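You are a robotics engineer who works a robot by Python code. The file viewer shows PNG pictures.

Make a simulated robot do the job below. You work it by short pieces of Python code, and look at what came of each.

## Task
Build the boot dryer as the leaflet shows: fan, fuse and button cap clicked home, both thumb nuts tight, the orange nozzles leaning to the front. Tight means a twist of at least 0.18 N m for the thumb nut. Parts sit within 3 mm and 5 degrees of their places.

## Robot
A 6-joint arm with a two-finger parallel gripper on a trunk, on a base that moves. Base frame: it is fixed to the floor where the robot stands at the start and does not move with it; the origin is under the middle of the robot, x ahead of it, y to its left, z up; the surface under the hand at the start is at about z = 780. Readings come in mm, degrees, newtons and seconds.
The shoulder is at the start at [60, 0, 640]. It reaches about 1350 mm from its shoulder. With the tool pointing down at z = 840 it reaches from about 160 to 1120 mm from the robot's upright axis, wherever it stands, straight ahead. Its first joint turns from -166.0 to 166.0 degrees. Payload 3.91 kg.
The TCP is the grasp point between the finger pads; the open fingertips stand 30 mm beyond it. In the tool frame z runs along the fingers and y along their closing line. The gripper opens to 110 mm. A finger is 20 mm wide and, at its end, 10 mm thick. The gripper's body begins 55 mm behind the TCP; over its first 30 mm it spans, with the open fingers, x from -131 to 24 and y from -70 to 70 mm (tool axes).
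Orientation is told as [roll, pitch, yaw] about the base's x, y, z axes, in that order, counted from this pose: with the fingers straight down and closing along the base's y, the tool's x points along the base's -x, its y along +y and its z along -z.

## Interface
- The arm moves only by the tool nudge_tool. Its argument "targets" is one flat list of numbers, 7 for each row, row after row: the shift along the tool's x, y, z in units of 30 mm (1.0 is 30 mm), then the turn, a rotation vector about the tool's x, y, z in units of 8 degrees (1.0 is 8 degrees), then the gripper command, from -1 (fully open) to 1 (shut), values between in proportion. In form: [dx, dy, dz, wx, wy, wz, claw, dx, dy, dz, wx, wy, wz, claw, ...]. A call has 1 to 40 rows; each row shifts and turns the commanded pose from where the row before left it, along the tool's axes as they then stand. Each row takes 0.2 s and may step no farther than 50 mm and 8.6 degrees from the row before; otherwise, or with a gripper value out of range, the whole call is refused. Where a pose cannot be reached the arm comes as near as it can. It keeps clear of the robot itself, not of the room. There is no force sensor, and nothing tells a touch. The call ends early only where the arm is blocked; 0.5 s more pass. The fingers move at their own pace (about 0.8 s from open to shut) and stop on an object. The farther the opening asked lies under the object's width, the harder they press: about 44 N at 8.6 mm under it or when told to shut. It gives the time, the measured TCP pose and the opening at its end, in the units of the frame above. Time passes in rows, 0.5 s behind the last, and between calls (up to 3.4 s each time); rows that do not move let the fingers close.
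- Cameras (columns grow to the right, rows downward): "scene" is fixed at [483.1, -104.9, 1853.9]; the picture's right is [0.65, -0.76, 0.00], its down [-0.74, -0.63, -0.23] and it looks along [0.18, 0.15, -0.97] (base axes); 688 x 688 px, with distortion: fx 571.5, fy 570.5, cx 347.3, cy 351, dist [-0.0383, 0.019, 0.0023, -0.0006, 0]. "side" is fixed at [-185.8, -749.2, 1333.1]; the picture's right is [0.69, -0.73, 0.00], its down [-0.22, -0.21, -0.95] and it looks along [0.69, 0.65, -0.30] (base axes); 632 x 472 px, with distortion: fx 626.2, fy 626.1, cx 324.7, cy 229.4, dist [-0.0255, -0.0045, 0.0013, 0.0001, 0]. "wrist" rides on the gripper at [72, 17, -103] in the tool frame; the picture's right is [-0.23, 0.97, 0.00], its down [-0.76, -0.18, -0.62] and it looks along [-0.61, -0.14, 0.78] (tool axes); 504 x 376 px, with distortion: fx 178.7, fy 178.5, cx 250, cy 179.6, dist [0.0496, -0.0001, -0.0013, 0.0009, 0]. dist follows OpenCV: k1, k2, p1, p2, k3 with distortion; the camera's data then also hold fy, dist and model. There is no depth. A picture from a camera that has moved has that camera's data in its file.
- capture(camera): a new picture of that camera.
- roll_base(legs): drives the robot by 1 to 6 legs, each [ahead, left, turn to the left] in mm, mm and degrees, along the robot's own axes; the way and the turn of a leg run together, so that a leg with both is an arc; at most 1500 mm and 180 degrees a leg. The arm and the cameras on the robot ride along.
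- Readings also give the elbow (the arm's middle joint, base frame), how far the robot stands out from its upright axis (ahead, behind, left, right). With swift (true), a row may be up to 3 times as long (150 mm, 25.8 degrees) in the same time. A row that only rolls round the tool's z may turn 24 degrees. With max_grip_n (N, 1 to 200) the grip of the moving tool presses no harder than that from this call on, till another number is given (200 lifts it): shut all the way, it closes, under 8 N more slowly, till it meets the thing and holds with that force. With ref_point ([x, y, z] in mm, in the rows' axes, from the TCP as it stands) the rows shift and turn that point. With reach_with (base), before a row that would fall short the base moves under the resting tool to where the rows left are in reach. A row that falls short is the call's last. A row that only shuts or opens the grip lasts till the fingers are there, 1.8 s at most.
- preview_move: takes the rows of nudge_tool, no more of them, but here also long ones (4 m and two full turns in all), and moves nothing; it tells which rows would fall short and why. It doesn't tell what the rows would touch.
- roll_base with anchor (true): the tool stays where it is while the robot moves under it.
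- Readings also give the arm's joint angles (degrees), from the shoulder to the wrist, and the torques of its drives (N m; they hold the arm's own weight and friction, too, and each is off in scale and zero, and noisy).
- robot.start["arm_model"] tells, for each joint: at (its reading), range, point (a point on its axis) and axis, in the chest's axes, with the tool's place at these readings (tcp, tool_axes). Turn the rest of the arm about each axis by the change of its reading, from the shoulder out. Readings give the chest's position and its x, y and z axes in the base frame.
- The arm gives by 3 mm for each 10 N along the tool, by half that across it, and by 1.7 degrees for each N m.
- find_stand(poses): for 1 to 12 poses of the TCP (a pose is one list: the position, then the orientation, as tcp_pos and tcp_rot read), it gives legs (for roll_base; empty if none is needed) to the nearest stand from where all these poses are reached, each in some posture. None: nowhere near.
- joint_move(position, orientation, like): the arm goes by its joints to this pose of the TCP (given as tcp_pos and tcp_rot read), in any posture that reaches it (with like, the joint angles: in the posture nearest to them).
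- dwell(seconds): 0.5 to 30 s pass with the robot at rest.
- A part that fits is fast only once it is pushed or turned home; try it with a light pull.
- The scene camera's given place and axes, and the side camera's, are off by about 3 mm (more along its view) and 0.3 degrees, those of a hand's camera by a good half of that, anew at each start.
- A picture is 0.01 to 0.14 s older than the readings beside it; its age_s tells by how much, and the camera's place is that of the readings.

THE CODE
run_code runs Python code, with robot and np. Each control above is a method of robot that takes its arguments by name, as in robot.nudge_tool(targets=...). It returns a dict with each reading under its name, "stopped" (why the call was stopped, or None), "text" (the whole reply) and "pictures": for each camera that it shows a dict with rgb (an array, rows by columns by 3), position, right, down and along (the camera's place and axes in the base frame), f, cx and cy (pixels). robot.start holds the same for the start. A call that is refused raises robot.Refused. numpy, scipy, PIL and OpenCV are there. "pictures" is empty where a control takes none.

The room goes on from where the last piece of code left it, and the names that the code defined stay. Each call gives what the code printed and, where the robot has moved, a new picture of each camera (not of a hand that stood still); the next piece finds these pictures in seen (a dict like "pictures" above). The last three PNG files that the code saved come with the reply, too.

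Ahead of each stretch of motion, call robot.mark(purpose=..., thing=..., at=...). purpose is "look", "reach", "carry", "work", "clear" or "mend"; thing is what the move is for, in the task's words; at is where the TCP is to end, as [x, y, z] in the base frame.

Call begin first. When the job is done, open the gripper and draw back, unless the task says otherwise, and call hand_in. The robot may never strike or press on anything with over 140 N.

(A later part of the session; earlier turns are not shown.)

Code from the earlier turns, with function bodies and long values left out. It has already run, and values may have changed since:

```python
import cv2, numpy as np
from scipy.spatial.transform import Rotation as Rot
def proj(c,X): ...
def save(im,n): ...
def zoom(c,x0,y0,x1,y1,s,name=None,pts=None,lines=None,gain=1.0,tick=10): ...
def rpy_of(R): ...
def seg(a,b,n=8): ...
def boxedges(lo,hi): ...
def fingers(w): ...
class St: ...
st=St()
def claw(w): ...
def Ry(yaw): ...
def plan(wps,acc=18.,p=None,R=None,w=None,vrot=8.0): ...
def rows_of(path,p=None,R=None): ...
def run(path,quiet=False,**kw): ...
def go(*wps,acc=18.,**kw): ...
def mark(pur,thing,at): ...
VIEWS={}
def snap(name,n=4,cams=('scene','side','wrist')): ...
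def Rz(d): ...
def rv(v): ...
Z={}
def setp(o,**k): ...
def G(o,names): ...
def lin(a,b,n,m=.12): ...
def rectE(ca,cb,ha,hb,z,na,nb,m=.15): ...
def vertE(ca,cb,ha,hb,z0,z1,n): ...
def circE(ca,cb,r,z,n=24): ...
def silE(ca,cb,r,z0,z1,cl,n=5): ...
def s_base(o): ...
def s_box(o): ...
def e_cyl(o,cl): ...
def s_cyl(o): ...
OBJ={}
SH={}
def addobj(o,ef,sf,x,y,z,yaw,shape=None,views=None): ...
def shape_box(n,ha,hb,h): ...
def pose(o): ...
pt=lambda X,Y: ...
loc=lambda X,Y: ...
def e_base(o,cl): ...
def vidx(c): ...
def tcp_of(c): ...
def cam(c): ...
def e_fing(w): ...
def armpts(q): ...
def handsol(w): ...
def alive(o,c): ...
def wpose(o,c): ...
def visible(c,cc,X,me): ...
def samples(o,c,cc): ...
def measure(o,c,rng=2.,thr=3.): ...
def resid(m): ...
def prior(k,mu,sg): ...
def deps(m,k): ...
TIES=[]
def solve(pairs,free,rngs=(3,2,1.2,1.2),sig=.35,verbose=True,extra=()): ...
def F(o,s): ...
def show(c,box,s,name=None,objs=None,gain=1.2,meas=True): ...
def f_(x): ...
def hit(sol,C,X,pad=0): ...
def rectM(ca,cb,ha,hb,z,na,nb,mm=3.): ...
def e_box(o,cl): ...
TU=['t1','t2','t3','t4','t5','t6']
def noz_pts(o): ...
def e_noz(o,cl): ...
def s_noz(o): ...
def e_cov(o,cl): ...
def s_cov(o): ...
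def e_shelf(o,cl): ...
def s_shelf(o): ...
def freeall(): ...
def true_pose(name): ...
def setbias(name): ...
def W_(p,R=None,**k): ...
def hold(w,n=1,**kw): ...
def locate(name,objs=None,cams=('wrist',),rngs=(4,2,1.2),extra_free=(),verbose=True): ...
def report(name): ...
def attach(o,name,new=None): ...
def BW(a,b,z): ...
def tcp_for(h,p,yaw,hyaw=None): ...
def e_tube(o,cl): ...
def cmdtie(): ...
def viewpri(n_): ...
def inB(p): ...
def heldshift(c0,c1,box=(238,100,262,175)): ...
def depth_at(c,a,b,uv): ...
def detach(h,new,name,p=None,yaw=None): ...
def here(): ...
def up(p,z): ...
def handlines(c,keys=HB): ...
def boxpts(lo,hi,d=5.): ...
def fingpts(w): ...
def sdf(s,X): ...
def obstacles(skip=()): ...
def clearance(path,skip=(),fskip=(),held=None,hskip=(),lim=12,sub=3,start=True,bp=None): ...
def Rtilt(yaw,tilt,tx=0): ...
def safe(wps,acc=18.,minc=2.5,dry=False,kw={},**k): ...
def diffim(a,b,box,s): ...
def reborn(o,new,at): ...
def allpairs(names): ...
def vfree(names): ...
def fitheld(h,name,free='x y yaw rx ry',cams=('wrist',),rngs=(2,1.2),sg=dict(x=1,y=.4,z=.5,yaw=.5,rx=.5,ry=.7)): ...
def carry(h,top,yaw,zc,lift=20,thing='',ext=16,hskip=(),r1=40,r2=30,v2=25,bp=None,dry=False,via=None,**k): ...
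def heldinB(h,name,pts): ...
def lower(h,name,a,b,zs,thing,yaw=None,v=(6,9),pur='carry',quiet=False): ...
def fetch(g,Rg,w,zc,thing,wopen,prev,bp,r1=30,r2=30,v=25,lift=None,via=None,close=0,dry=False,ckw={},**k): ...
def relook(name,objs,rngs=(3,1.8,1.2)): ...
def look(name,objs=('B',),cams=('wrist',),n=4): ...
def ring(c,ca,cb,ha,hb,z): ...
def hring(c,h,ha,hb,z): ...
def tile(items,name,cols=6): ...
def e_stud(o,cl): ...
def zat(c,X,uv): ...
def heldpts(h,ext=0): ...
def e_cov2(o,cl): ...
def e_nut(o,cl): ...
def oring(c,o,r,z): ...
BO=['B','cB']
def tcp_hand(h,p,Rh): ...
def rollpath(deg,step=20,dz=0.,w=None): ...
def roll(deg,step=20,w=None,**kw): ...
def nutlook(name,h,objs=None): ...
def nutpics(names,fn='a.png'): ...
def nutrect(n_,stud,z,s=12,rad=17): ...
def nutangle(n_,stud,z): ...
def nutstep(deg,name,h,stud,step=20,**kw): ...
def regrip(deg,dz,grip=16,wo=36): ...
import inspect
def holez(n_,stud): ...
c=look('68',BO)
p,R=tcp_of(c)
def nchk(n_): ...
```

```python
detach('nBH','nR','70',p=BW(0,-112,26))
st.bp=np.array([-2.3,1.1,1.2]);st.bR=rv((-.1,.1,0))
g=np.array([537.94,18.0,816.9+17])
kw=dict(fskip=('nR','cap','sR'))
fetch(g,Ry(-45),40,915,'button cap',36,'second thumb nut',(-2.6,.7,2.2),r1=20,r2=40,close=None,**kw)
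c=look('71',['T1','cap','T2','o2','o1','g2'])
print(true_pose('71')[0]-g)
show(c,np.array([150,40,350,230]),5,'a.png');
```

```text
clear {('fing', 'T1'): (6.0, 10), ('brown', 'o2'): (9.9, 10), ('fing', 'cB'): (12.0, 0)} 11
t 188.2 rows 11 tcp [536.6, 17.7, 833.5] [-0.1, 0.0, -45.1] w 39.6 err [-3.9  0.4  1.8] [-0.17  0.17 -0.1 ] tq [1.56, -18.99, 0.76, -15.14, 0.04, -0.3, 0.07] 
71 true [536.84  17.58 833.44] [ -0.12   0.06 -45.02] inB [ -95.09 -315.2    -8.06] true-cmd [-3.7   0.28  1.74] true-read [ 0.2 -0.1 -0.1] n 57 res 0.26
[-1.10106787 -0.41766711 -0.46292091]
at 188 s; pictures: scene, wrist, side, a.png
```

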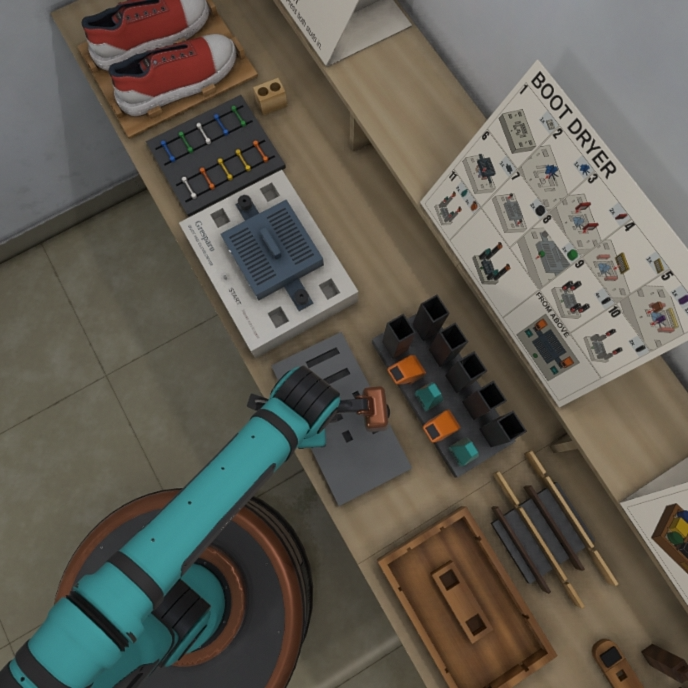

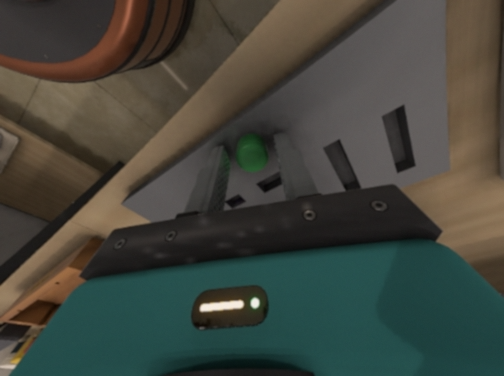

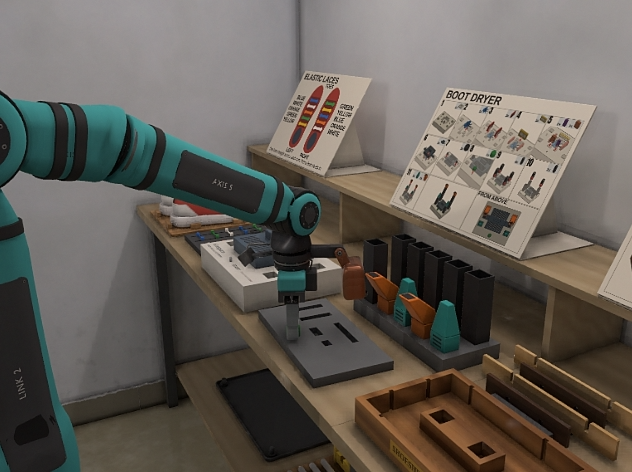

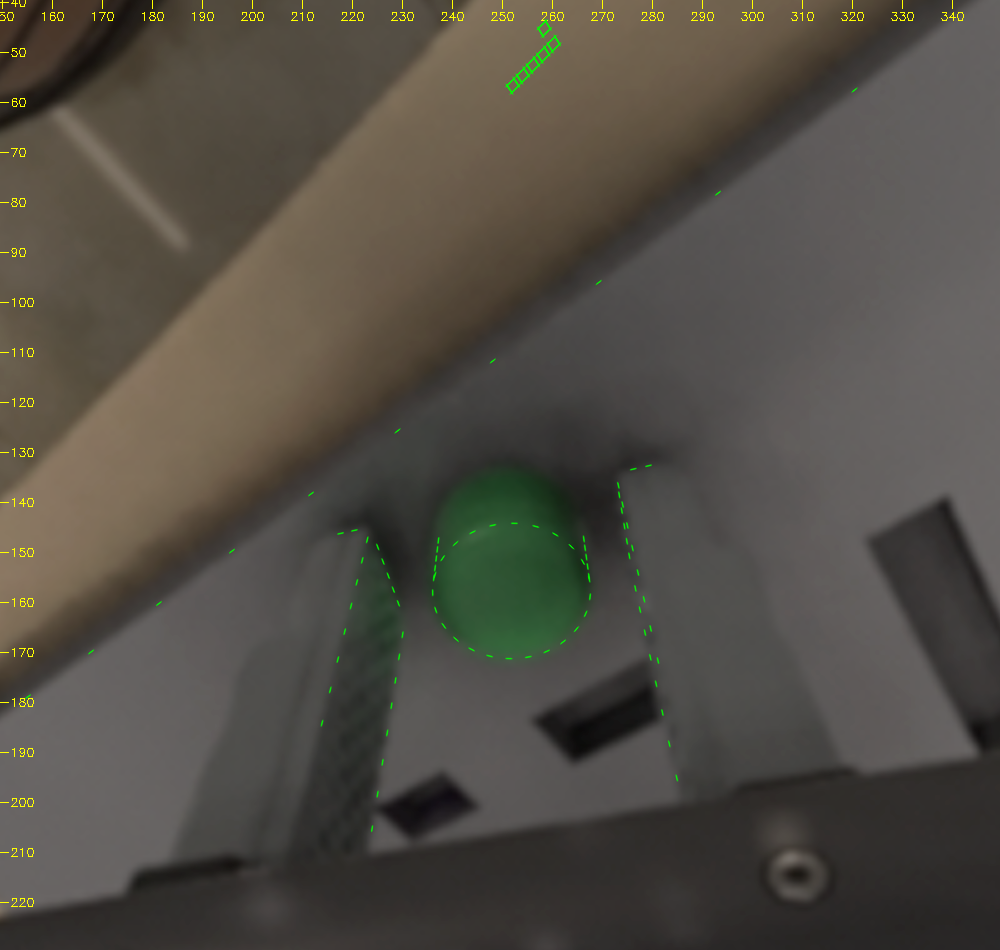

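```python
hold(0,max_grip_n=200)
attach('cap','71','kH');setp('kH',y=0.,rx=0,ry=0)
dy=Z['kH.yaw'];st.bp=np.array([-3.5,.3,1.7])
# pin is 10 high; cap ~19 tall: hover with the cap's underside 5 over the pin
carry('kH',BW(-104,.1,34.5),-19.1+dy,912,thing='button cap',ext=0,hskip=('T1',),bp=np.array([-2.4,.1,1.2]),fskip=('T1',))
c=look('72',BO)
fitheld('kH','72','x y',sg=dict(x=1,y=.3,z=.3));heldinB('kH','72',[(0,0,0),(0,0,-19)]);print(inB(pose('pin')[0]))
show(c,np.array([150,60,350,230]),5,'a.png');
```

```text
t 188.7 rows 1 tcp [536.8, 17.5, 834.5] [-0.1, 0.0, -45.1] w 24.0 err [-3.7  0.2  2.8] [-0.17  0.17 -0.1 ] tq [1.61, -18.62, 0.48, -14.74, 0.18, -0.37, 0.04] 
kH in hand [  0.51   1.11 -16.54] 45.02 [ 0.04 -0.12  0.  ]
clear {('held', 'B'): (6.5, 11), ('held', 'pin'): (8.9, 11), ('fing', 'B'): (9.0, 11), ('brown', 'o2'): (9.8, 0), ('fing', 'pin'): (11.5, 11)}
t 191.6 rows 12 tcp [630.5, 319.9, 892.0] [-0.1, -0.1, -19.2] w 24.0 err [-3.1  1.4  0.7] [-0.23  0.04 -0.1 ] tq [1.3, -39.18, 0.39, -14.95, 0.17, -0.27, 0.12] 
72 true [630.96 320.24 892.89] [ -0.09  -0.07 -19.13] inB [-105.23    1.59   51.4 ] true-cmd [-2.6   1.75  1.56] true-read [0.5 0.3 0.9] n 90 res 0.14
{'72.wrist': (8, 0.1)}
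kH x=1.04(0.20) y=-0.01(0.27)
kH in base: [[-104.17, 1.55, 34.86], [-104.15, 1.53, 15.86]] rot [-1.1e-01 -3.0e-02  4.5e+01]
[-103.93445265    0.16868565    9.56928723]
at 192 s; pictures: scene, wrist, side, a.png
```

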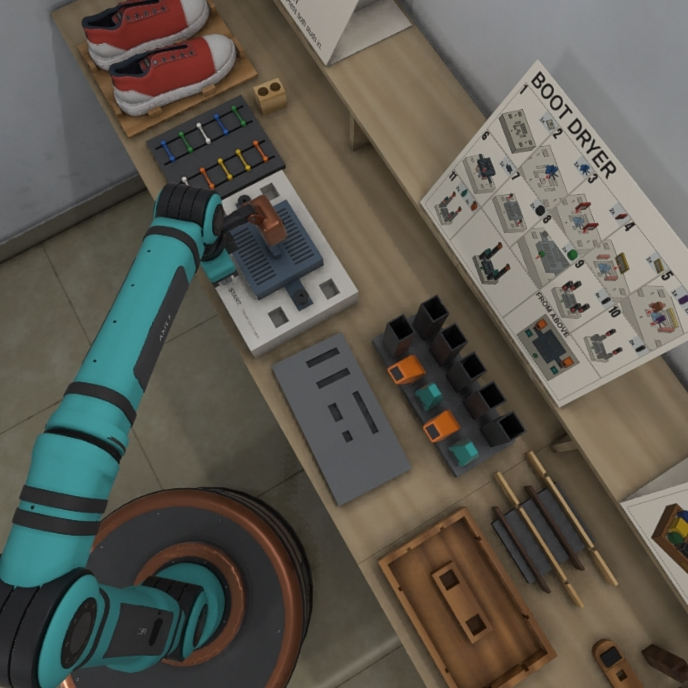

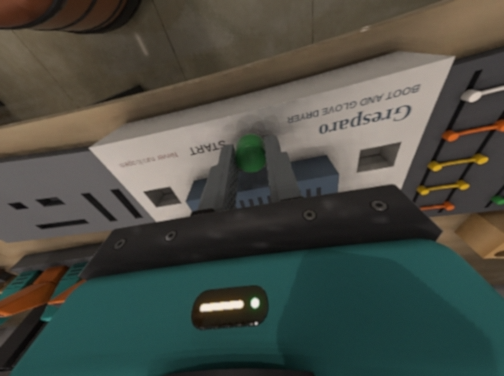

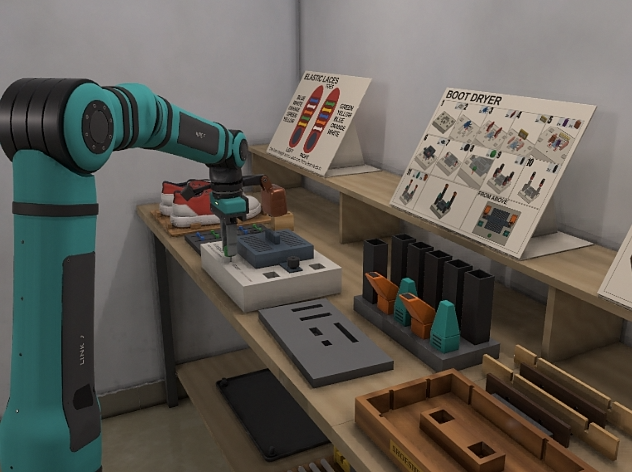

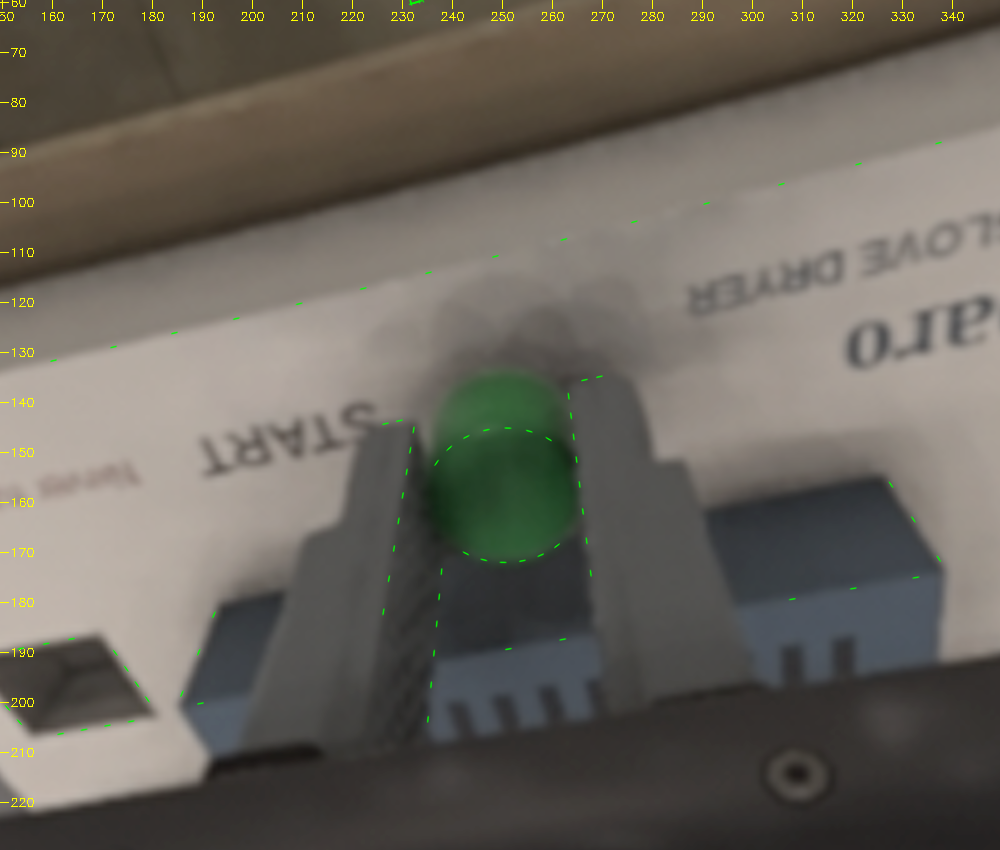

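```python
setp('kH',x=.85)
lower('kH','72',-103.95,-.05,[30.8,24.5],'button cap',yaw=-19.1+dy)
c=look('73',BO);heldinB('kH','73',[(0,0,0),(0,0,-19)])
nutpics(['72','73'])
```

```text
bias [-2.6   1.75  1.56] [-0.21  0.06 -0.03]
t 192.3 rows 2 tcp [631.3, 317.9, 880.5] [-0.1, 0.0, -19.2] w 24.0 err [-2.1  1.1 -0.5] [-0.3   0.1  -0.13] tq [2.12, -40.23, -0.14, -14.8, 0.0, -0.22, 0.05] 
73 true [630.93 318.31 881.88] [ -0.07   0.05 -19.15] inB [-104.63   -0.25   40.38] true-cmd [-2.5   1.49  0.9 ] true-read [-0.4  0.4  1.4] n 73 res 0.11
kH in base: [[-103.79, -0.28, 23.84], [-103.81, -0.31, 4.84]] rot [-0.05  0.08 44.98]
at 192 s; pictures: scene, wrist, side, a.png
```

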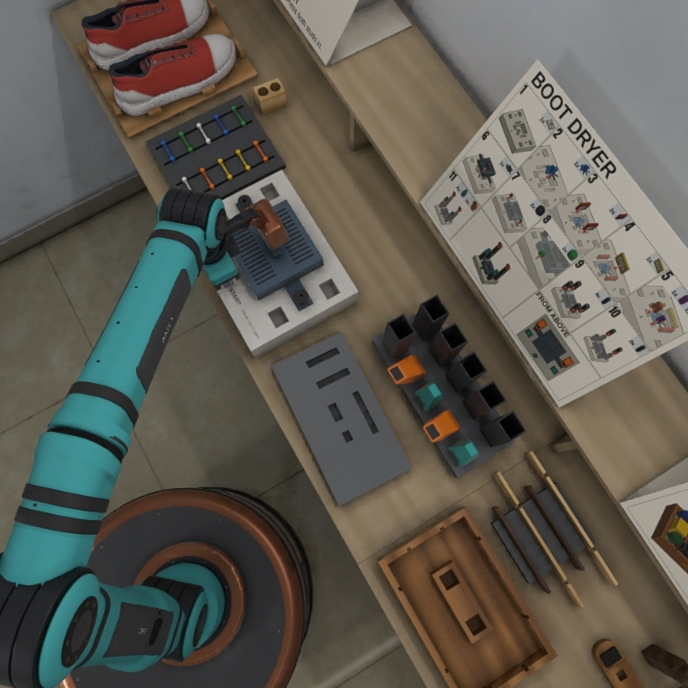

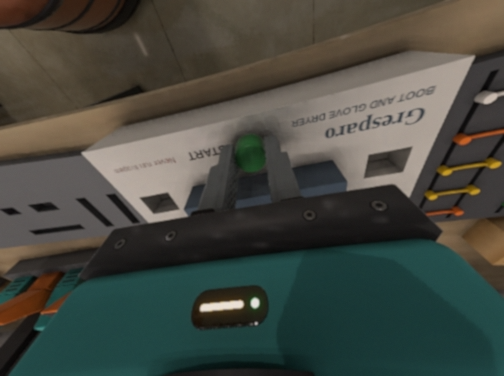

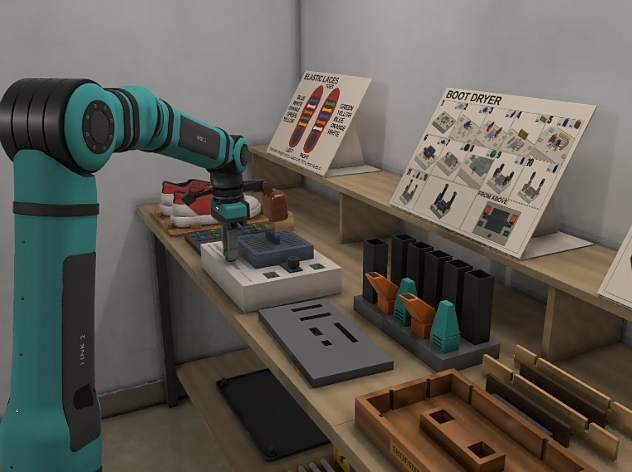

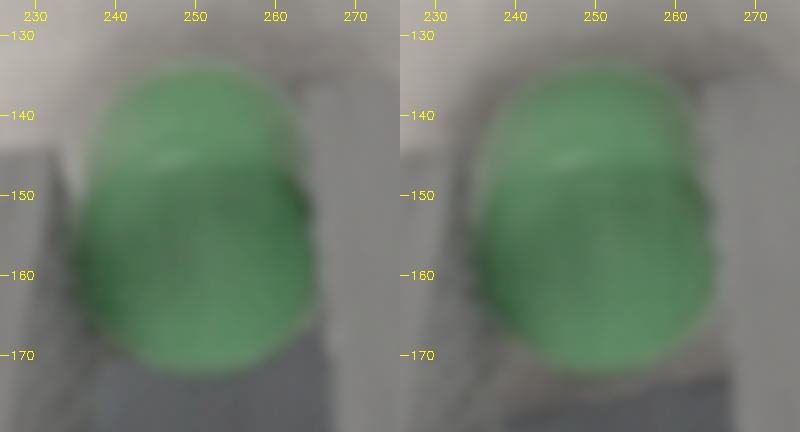

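```python
p0=st.p.copy();z0=23.84
tgt=p0+[0,0,10.5-z0];mark('work','button cap',BW(-104.7,0,19+16.5))
go(dict(p=tgt,v=4.5))
c=look('74',BO);heldinB('kH','74',[(0,0,0),(0,0,-19)])
nutpics(['73','74'])
```

```text
t 193.3 rows 4 tcp [631.2, 319.5, 877.2] [0.2, -0.1, -19.1] w 24.1 err [-2.2  2.7  9.6] [-0.05 -0.1  -0.03] tq [0.31, -22.19, 0.94, -7.07, 0.01, -0.66, 0.11] 
74 true [630.6  318.56 877.63] [  0.16  -0.04 -19.15] inB [-105.02   -0.12   36.13] true-cmd [-2.83  1.75  9.99] true-read [-0.6 -0.9  0.4] n 68 res 0.09
kH in base: [[-104.16, -0.08, 19.59], [-104.14, -0.03, 0.59]] rot [ 0.14 -0.11 44.98]
at 193 s; pictures: scene, wrist, side, a.png
```

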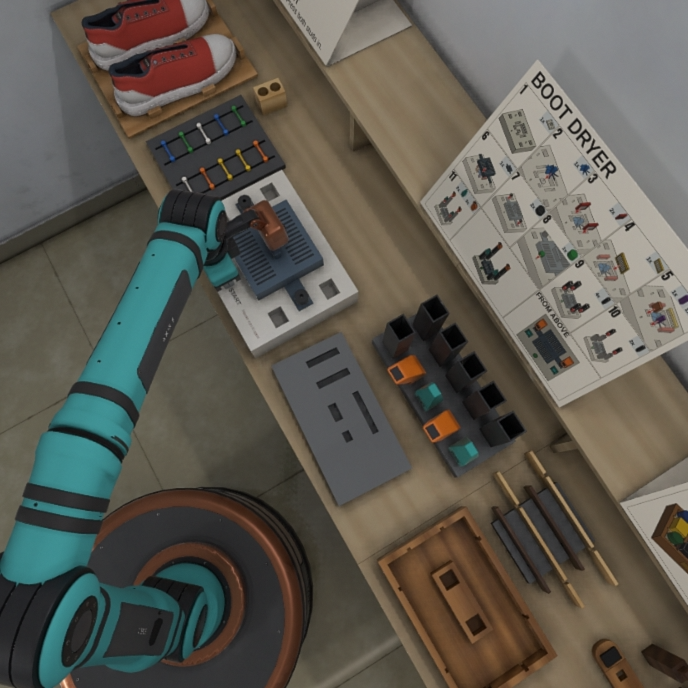

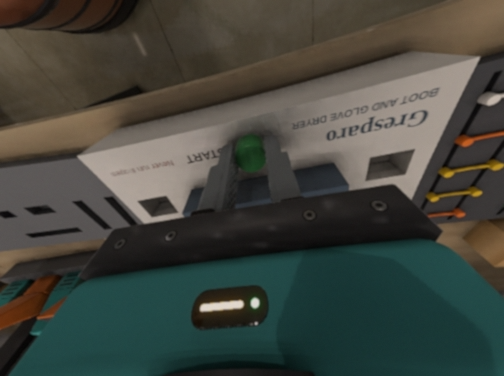

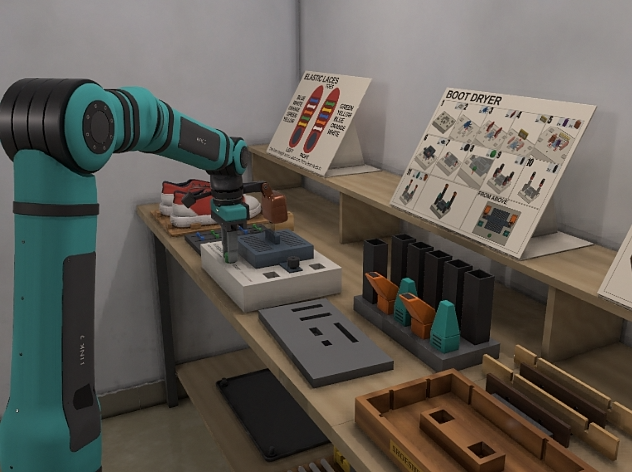

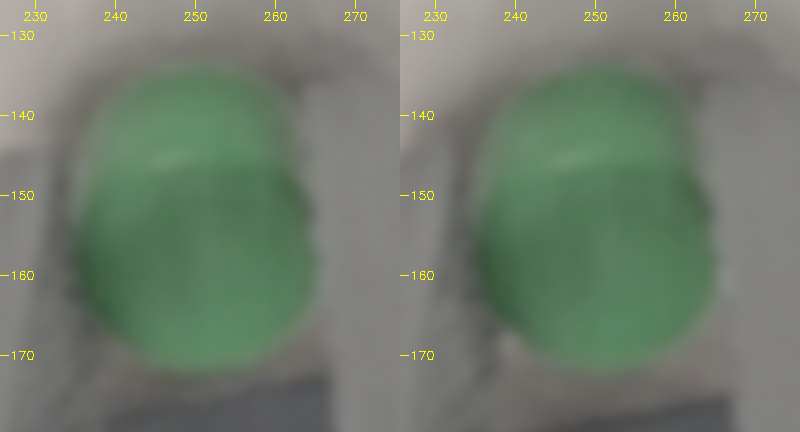

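```python
mark('work','button cap',BW(-104.7,0,19.6+16.5))
go(dict(p=st.p+[0,0,11.7],v=6))
c=look('75',BO);heldinB('kH','75',[(0,0,0),(0,0,-19)])
nutpics(['74','75'])
```

```text
t 194.2 rows 3 tcp [631.3, 319.6, 877.2] [0.0, 0.0, -19.4] w 24.0 err [-2.1  2.8 -2.1] [-0.2   0.07 -0.33] tq [0.63, -43.57, -1.23, -17.73, 0.04, -0.95, 0.04] 
75 true [630.77 318.76 877.66] [  0.03   0.09 -19.26] inB [-104.93    0.13   36.16] true-cmd [-2.66  1.94 -1.68] true-read [-0.5 -0.8  0.5] n 70 res 0.11
kH in base: [[-104.1, 0.12, 19.62], [-104.13, 0.13, 0.62]] rot [ 0.06  0.07 44.87]
at 194 s; pictures: scene, wrist, side, a.png
```

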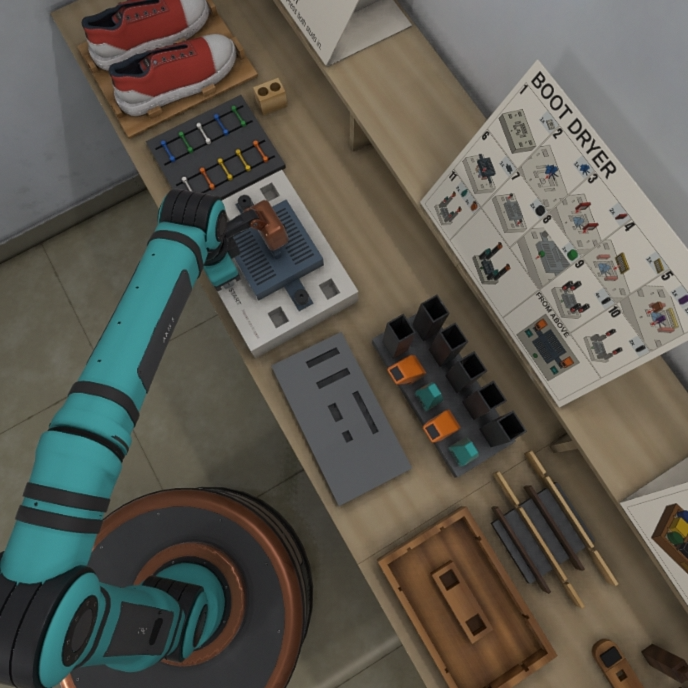

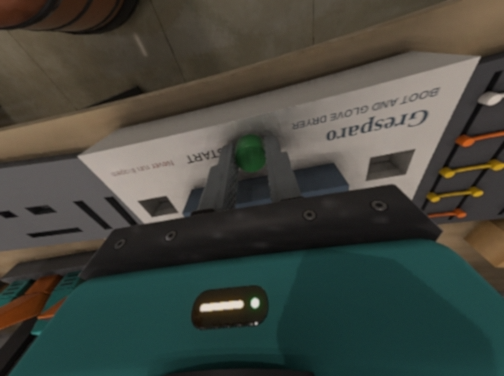

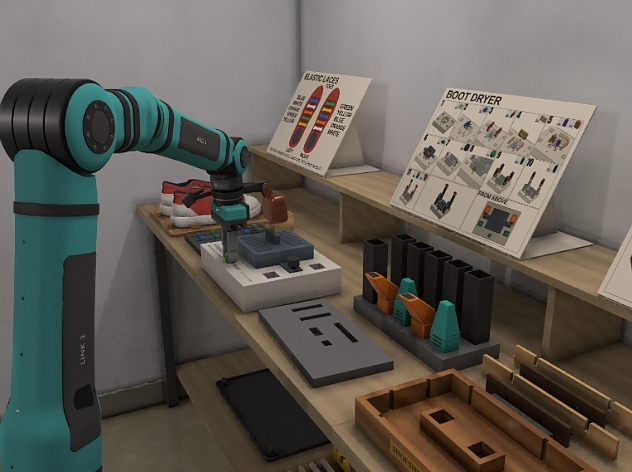

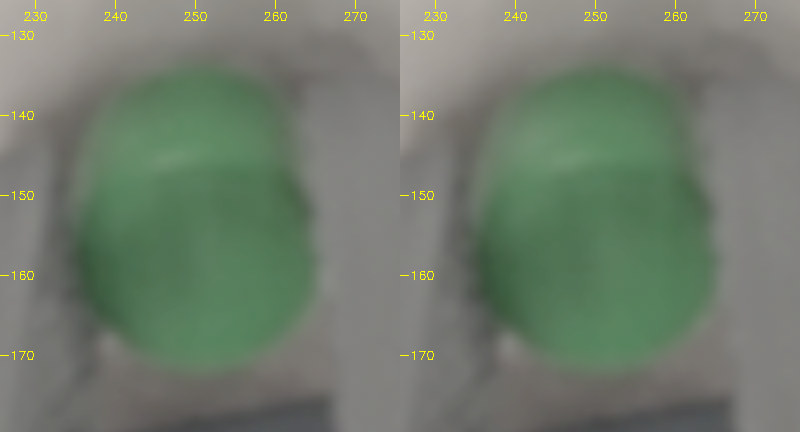

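```python
detach('kH','kB','75',p=BW(-104,0.1,19.6))
st.bp=np.array([-2.6,1.7,1.]);st.bR=rv((-.15,.05,0))
print({t:np.round(G(t,'x y z yaw'),2).tolist() for t in TU})
def tgrasp(t,d=15):
    p,R=pose(t);return p-[0,0,d],Ry(Z[t+'.yaw']+90)
g,Rg=tgrasp('t6')
kw=dict(fskip=('kB','pin'))
clearance.w=33
fetch(g,Rg,48,990,'first black tube',36,'button cap',(-2.3,.4,1.4),r1=45,r2=25,close=None,**kw)
c=look('76',['T2','t6','t5','t4','o2','g2','B'])
print(true_pose('76')[0]-g)
show(c,np.array([100,0,400,240]),4,'a.png');
```

```text
{'t1': [732.92, -248.19, 936.59, -19.35], 't2': [751.77, -193.7, 936.67, -19.26], 't3': [770.77, -138.85, 936.81, -18.96], 't4': [790.05, -84.0, 936.64, -18.95], 't5': [809.16, -29.39, 936.4, -19.7], 't6': [744.72, -7.23, 936.37, -19.68]}
clear {('fing', 't6'): (6.9, 16), ('fing', 'B'): (11.9, 0)} 19
t 198.9 rows 19 tcp [744.2, -8.9, 921.8] [0.4, -0.1, 70.0] w 48.0 err [-2.8 -1.3  1.8] [ 0.08  0.39 -0.32] tq [1.31, -42.49, -0.32, -15.32, 0.28, -0.12, 0.01] 
76 true [743.36  -8.64 923.13] [ 0.27  0.12 69.92] inB [ 108.63 -272.38   81.64] true-cmd [-3.66 -1.01  3.16] true-read [-0.8  0.3  1.3] n 163 res 0.46
[-1.36102889 -1.41030448  1.76058184]
at 199 s; pictures: scene, wrist, side, a.png
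```

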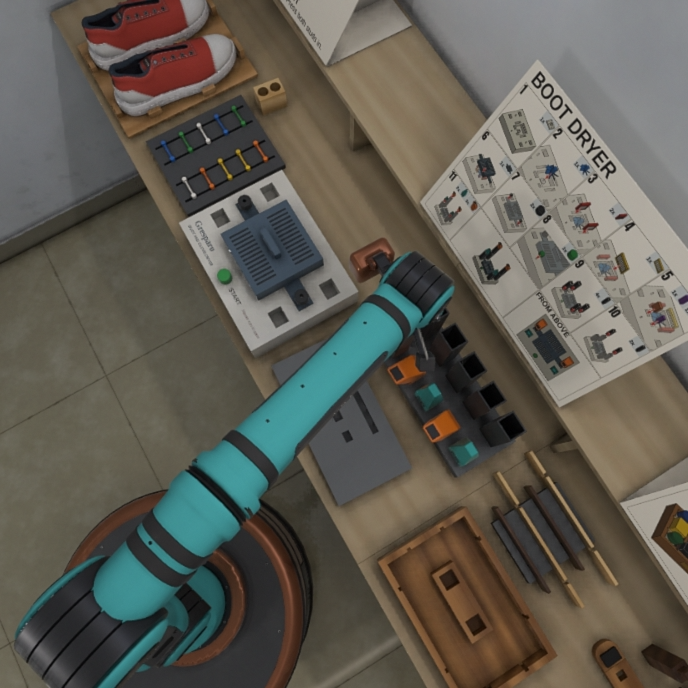

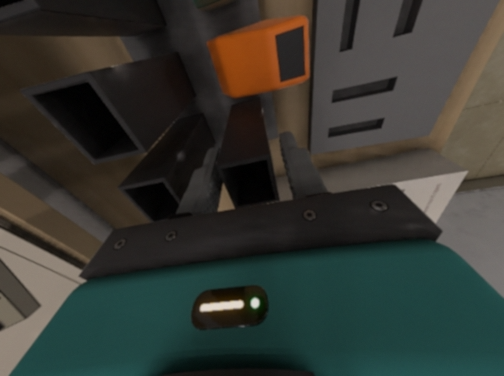

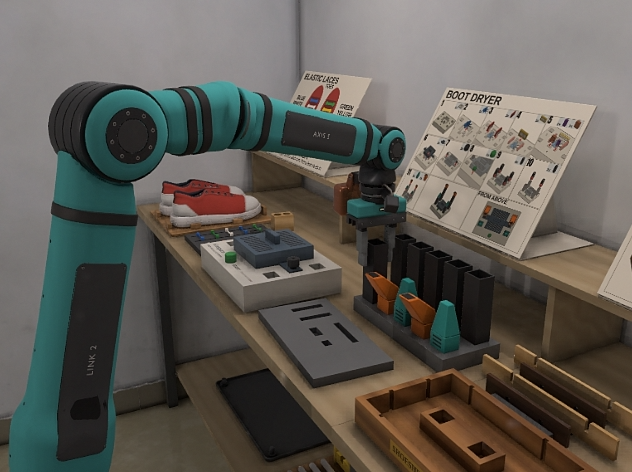

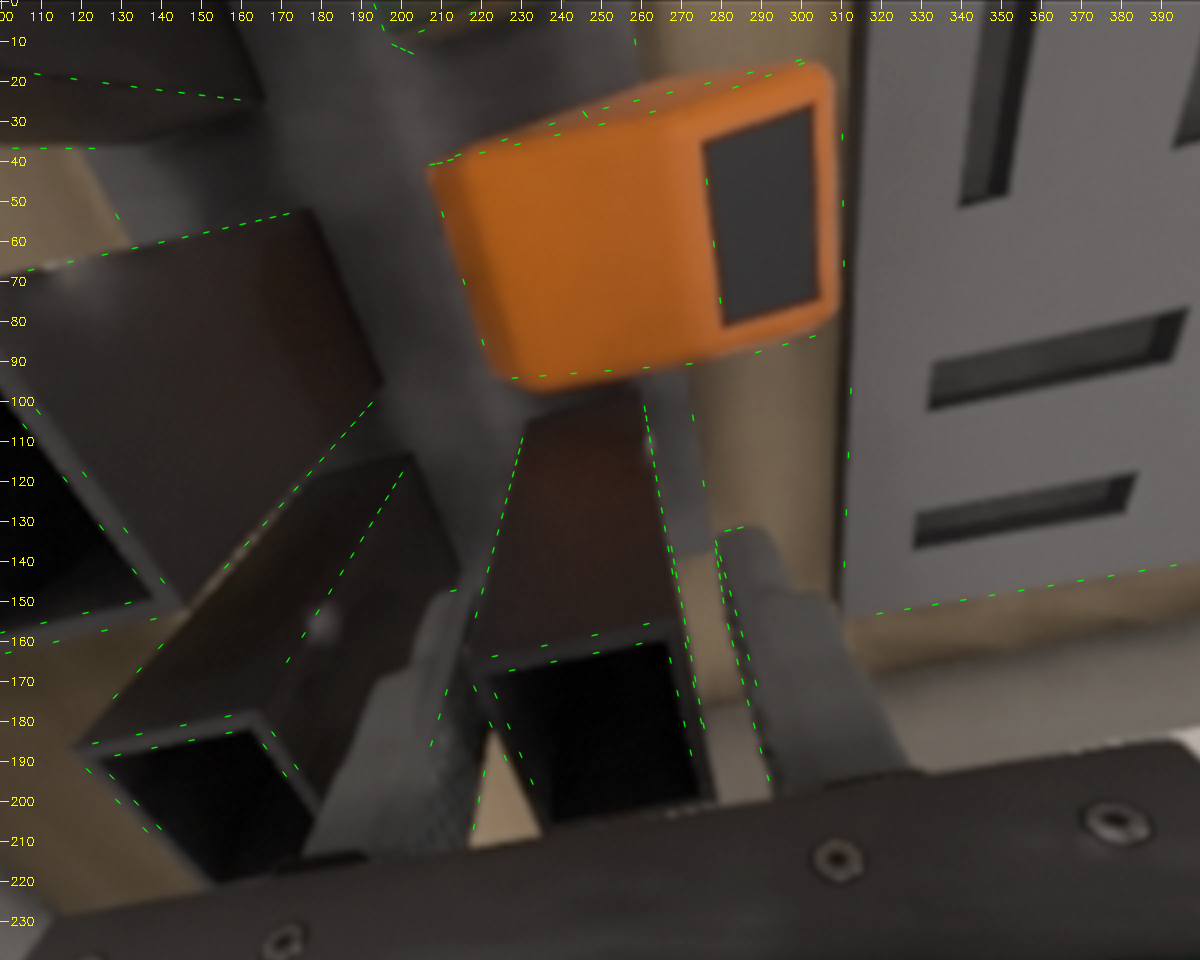

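```python
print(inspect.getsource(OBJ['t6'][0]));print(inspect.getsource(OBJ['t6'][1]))
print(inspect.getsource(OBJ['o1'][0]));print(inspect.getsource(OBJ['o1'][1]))
print({k:round(float(v),2) for k,v in Z.items() if k.split('.')[0] in(SH['t6'],SH['o1'],SH['g1'],'T2','B')},SH['t6'],SH['o1'],SH['g1'])
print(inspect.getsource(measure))
print(len(TIES))
c=relook('76',['T1','T2','B','t4','t5','t6'])
save(zoom(c,60,0,340,240,4,gain=2.2),'a.png')
```

```text
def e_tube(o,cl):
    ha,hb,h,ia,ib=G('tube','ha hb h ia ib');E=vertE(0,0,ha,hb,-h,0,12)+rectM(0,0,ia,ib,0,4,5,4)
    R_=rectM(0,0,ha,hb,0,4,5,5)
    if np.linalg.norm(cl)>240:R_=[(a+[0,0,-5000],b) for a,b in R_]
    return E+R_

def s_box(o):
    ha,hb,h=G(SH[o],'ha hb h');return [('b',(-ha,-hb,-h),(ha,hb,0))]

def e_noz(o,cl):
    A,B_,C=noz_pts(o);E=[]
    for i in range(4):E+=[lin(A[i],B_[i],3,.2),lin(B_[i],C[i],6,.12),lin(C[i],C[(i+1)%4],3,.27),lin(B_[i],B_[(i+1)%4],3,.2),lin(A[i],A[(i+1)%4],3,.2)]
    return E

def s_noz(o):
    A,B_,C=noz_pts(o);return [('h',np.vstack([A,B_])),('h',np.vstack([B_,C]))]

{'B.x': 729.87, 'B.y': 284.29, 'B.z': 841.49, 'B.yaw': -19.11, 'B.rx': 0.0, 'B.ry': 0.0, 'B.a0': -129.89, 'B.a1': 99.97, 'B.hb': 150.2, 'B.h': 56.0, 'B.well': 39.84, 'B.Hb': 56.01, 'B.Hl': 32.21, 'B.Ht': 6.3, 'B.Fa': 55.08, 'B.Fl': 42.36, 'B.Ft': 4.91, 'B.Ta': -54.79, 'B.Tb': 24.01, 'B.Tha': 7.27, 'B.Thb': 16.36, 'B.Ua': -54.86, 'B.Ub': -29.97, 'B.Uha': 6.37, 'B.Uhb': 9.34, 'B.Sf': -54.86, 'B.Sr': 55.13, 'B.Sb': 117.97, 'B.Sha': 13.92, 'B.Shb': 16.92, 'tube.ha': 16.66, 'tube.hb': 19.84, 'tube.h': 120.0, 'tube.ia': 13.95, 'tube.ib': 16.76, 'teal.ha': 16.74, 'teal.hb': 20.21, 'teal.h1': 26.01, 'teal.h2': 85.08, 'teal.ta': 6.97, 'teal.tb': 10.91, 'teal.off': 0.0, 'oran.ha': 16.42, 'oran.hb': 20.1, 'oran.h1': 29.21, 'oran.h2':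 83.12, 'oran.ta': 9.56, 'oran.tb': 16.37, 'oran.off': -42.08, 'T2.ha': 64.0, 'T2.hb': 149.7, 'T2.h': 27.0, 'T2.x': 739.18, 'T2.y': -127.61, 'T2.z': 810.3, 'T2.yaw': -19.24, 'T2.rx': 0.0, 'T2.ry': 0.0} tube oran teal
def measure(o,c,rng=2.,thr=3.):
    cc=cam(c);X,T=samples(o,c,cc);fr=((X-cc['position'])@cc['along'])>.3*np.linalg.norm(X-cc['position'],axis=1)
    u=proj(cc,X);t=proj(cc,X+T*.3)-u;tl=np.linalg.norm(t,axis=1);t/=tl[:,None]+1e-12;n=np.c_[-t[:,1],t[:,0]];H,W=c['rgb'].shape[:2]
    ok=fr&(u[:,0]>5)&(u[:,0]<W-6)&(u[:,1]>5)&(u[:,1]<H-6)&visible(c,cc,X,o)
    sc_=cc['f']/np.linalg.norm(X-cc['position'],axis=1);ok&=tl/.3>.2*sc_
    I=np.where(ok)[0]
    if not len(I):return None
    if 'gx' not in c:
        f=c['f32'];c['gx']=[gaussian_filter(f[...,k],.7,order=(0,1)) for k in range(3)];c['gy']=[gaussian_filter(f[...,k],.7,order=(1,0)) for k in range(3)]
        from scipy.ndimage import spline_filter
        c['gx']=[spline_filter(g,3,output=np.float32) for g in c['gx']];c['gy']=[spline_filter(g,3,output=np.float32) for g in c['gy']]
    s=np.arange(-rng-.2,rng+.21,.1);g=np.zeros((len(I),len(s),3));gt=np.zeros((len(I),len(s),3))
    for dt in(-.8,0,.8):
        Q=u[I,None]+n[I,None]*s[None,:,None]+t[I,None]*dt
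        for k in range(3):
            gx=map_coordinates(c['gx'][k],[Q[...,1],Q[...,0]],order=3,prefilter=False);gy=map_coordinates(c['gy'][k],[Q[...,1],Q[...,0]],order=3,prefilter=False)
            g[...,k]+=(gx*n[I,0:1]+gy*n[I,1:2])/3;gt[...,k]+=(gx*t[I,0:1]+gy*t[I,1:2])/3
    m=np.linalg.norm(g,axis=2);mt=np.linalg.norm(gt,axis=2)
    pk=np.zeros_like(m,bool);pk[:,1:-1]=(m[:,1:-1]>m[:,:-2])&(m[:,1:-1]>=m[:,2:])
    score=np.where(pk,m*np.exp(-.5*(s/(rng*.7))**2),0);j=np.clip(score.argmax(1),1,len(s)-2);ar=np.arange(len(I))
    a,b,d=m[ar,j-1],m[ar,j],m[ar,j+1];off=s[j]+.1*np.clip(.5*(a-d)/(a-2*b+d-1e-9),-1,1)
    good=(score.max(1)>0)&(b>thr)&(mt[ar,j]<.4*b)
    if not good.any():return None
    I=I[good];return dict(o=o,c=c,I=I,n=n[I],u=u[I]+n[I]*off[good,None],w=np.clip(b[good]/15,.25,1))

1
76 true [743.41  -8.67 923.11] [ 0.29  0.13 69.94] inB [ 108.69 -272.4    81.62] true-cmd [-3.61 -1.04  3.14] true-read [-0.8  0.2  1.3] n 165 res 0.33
at 199 s; pictures: a.png
```

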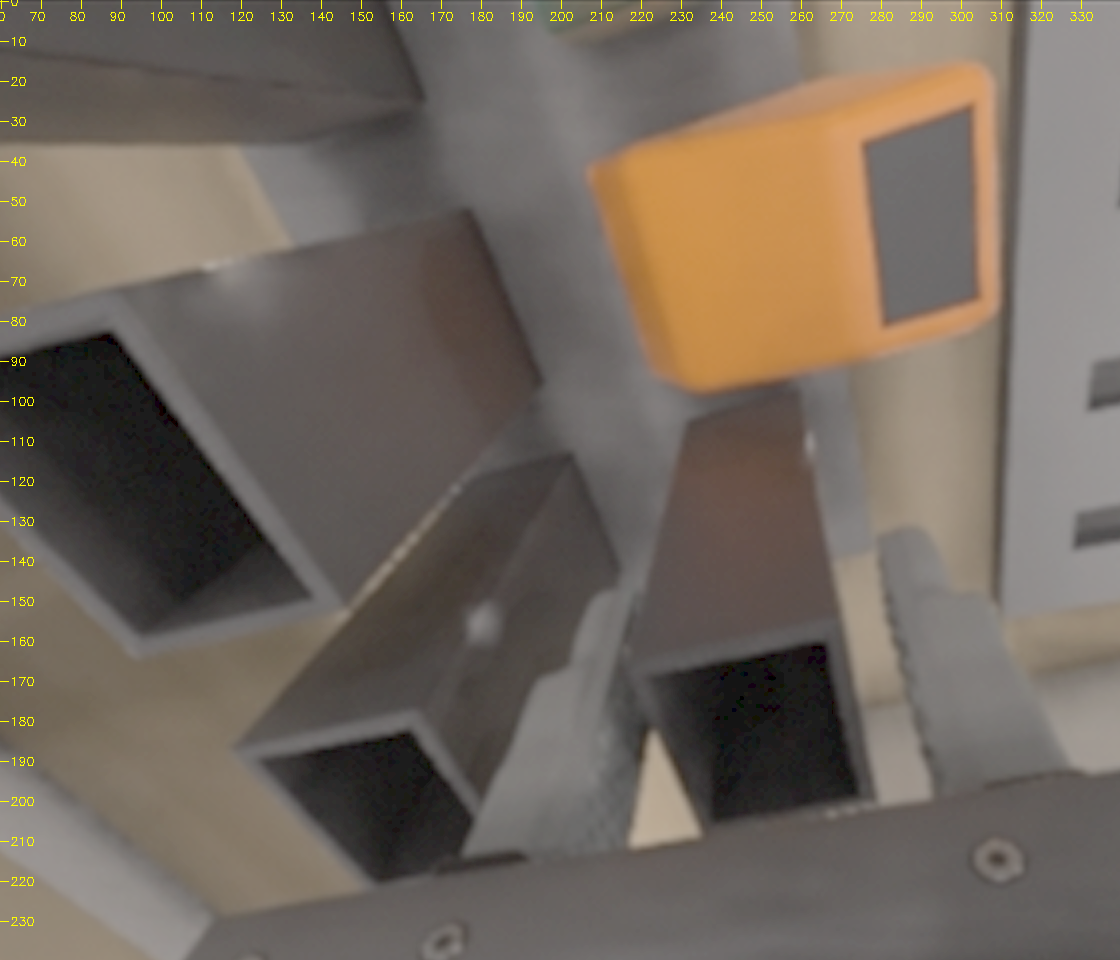

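```python
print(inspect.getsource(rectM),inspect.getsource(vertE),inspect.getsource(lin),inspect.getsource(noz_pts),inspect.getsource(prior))
def e_tube(o,cl):
    ha,hb,h,ia,ib=G('tube','ha hb h ia ib');E=vertE(0,0,ha,hb,-h,0,12)+rectM(0,0,ia,ib,0,4,5,4)+rectM(0,0,ha,hb,-h,4,5,5)
    R_=rectM(0,0,ha,hb,0,4,5,5)
    if np.linalg.norm(cl)>240:R_=[(a+[0,0,-5000],b) for a,b in R_]
    return E+R_
Z['tube.h']=126.2
for t in TU:OBJ[t]=(e_tube,s_box)
c=VIEWS['76.wrist'];free=F('v76','x y z rx ry rz')
for t in('t4','t5','t6'):
    for a,s in dict(x=.7,y=.7,z=.5,yaw=.4,rx=.2,ry=.2).items():prior(t+'.'+a,Z[t+'.'+a],s)
    free+=F(t,'x y z yaw rx ry')
for a,s in dict(ha=.2,hb=.2,ia=.2,ib=.2,h=1).items():prior('tube.'+a,Z['tube.'+a],s)
solve([(o,c) for o in['T1','T2','B','t4','t5','t6','t3']],free+F('tube','ha hb ia ib h'),rngs=(2,1.5,1.2));
print(tcp_of(c)[0],rpy_of(tcp_of(c)[1]),tcp_of(c)[0]-c['pc'])
show(c,np.array([60,0,340,240]),4,'a.png',gain=2);
```

```text
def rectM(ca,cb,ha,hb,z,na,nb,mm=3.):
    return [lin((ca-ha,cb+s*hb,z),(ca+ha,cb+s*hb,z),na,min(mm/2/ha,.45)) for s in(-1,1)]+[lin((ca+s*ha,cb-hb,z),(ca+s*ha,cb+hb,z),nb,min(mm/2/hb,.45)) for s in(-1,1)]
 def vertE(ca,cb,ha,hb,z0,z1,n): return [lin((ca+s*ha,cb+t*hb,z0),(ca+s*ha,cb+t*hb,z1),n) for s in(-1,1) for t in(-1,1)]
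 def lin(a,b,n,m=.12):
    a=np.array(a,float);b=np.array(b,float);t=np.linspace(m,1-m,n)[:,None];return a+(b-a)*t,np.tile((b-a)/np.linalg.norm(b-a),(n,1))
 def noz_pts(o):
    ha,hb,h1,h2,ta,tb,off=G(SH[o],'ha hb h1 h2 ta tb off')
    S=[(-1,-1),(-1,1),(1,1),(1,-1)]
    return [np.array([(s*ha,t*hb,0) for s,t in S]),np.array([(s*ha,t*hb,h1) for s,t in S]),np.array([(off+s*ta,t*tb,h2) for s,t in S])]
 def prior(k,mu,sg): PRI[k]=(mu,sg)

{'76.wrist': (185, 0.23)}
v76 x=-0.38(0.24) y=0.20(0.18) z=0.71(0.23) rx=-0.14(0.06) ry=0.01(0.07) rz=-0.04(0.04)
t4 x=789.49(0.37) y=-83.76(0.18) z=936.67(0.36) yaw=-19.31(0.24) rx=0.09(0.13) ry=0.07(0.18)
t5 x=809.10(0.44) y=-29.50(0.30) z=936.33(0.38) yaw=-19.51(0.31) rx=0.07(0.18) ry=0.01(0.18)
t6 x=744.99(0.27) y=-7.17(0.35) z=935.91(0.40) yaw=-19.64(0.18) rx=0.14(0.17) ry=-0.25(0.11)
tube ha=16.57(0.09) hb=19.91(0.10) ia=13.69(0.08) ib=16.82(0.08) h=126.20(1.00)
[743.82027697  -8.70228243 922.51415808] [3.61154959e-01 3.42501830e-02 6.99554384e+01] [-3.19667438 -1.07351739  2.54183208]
at 199 s; pictures: a.png
```

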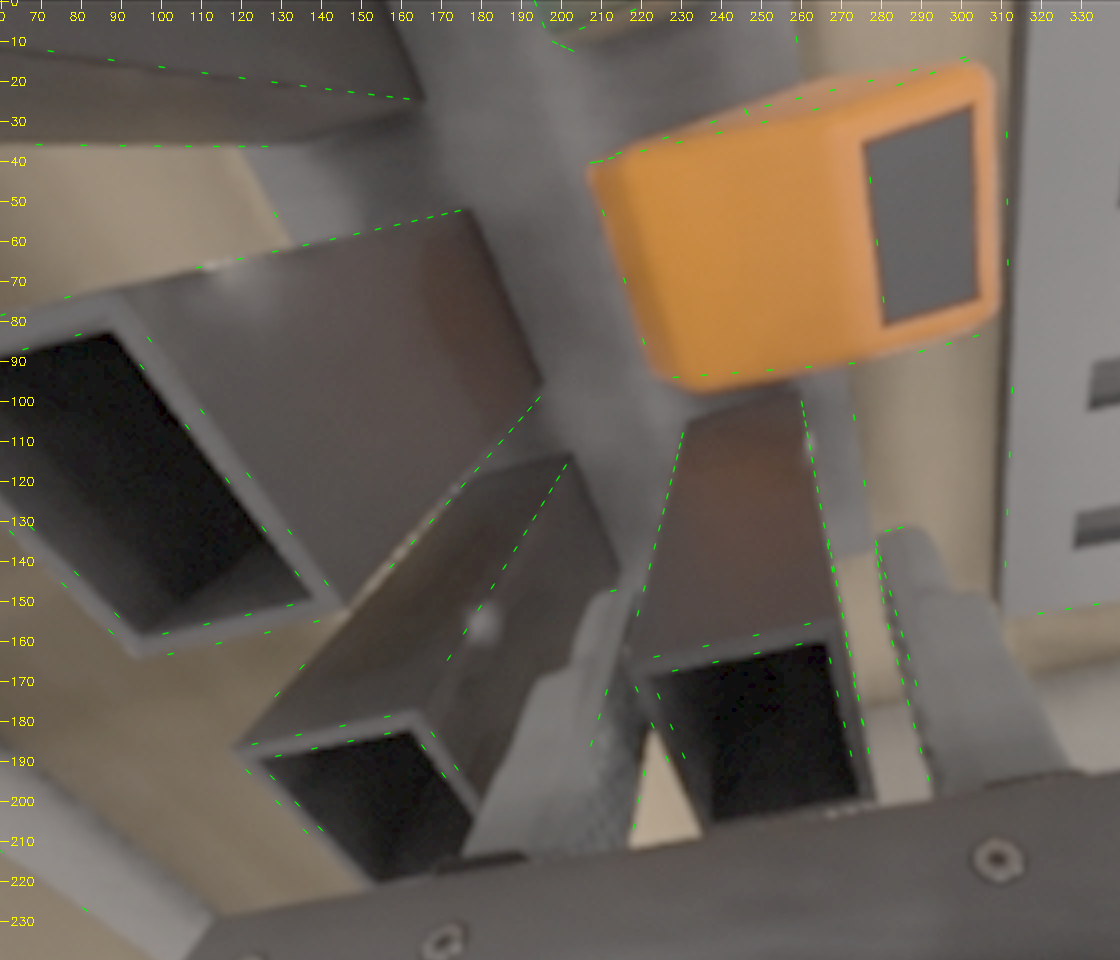

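```python
hold(0)
attach('t6','76','aH');setp('aH',y=0.)
st.bp=np.array([-3.2,-1.,2.5]);st.bR=rv((0,.2,-.2))
SOCK=dict(RL=(55.1,118.),FL=(-54.9,118.),RR=(55.1,-118.),FR=(-54.9,-118.))
setp('aH',rx=0,yaw=-90)
carry('aH',BW(*SOCK['RL'],126.2+31),Z['B.yaw'],1035,lift=25,thing='first black tube',ext=25,hskip=('T2',),bp=np.array([-1.3,1.5,1.3]),r1=50,r2=30)
c=look('77',BO+['nL'],cams=('wrist','side','scene'))
fitheld('aH','77','x y z yaw rx ry',sg=dict(x=1,y=.3,z=.5,yaw=.4,rx=.3,ry=.6));heldinB('aH','77',[(0,0,0),(0,0,-126),(0,0,-144)])
show(c,np.array([150,20,350,220]),5,'a.png',gain=1.5);
cs=VIEWS['77.side'];u=proj(cam(cs),BW(*SOCK['RL'],30)[None])[0].astype(int);show(cs,np.array([u[0]-45,u[1]-60,u[0]+45,u[1]+30]),10,'b.png',gain=1.5);
```

```text
t 200.1 rows 1 tcp [744.3, -7.2, 921.4] [0.4, 0.0, 70.0] w 33.1 err [-2.7  0.4  1.4] [-0.01  0.43 -0.32] tq [1.31, -41.72, -0.38, -15.22, 0.42, -0.13, 0.08] 
aH in hand [ 1.84 -0.49 13.4 ] -89.59 [ 0.18 -0.61  0.  ]
clear {('held', 'table'): (5.6, 0), ('held', 'B'): (5.9, 15)}
t 204.6 rows 16 tcp [818.8, 375.8, 986.4] [0.6, 0.1, 71.0] w 33.1 err [-2.3  1.2  2.4] [-0.1   0.22 -0.09] tq [0.79, -62.48, -0.08, -15.2, 0.1, -0.13, 0.06] 
77 true [818.72 375.39 985.31] [ 6.000e-01 -5.000e-02  7.102e+01] inB [ 54.14 115.16 143.81] true-cmd [-2.4   0.82  1.32] true-read [-0.1 -0.4 -1.1] n 114 res 0.24
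{'77.wrist': (37, 0.13)}
aH x=2.06(0.23) y=0.22(0.16) z=13.45(0.38) yaw=-89.96(0.30) rx=-0.04(0.19) ry=-0.37(0.10)
aH in base: [[54.05, 117.21, 157.27], [53.53, 117.23, 31.27], [53.46, 117.23, 13.27]] rot [0.01 0.24 0.16]
at 205 s; pictures: scene, wrist, side, a.png, b.png
```

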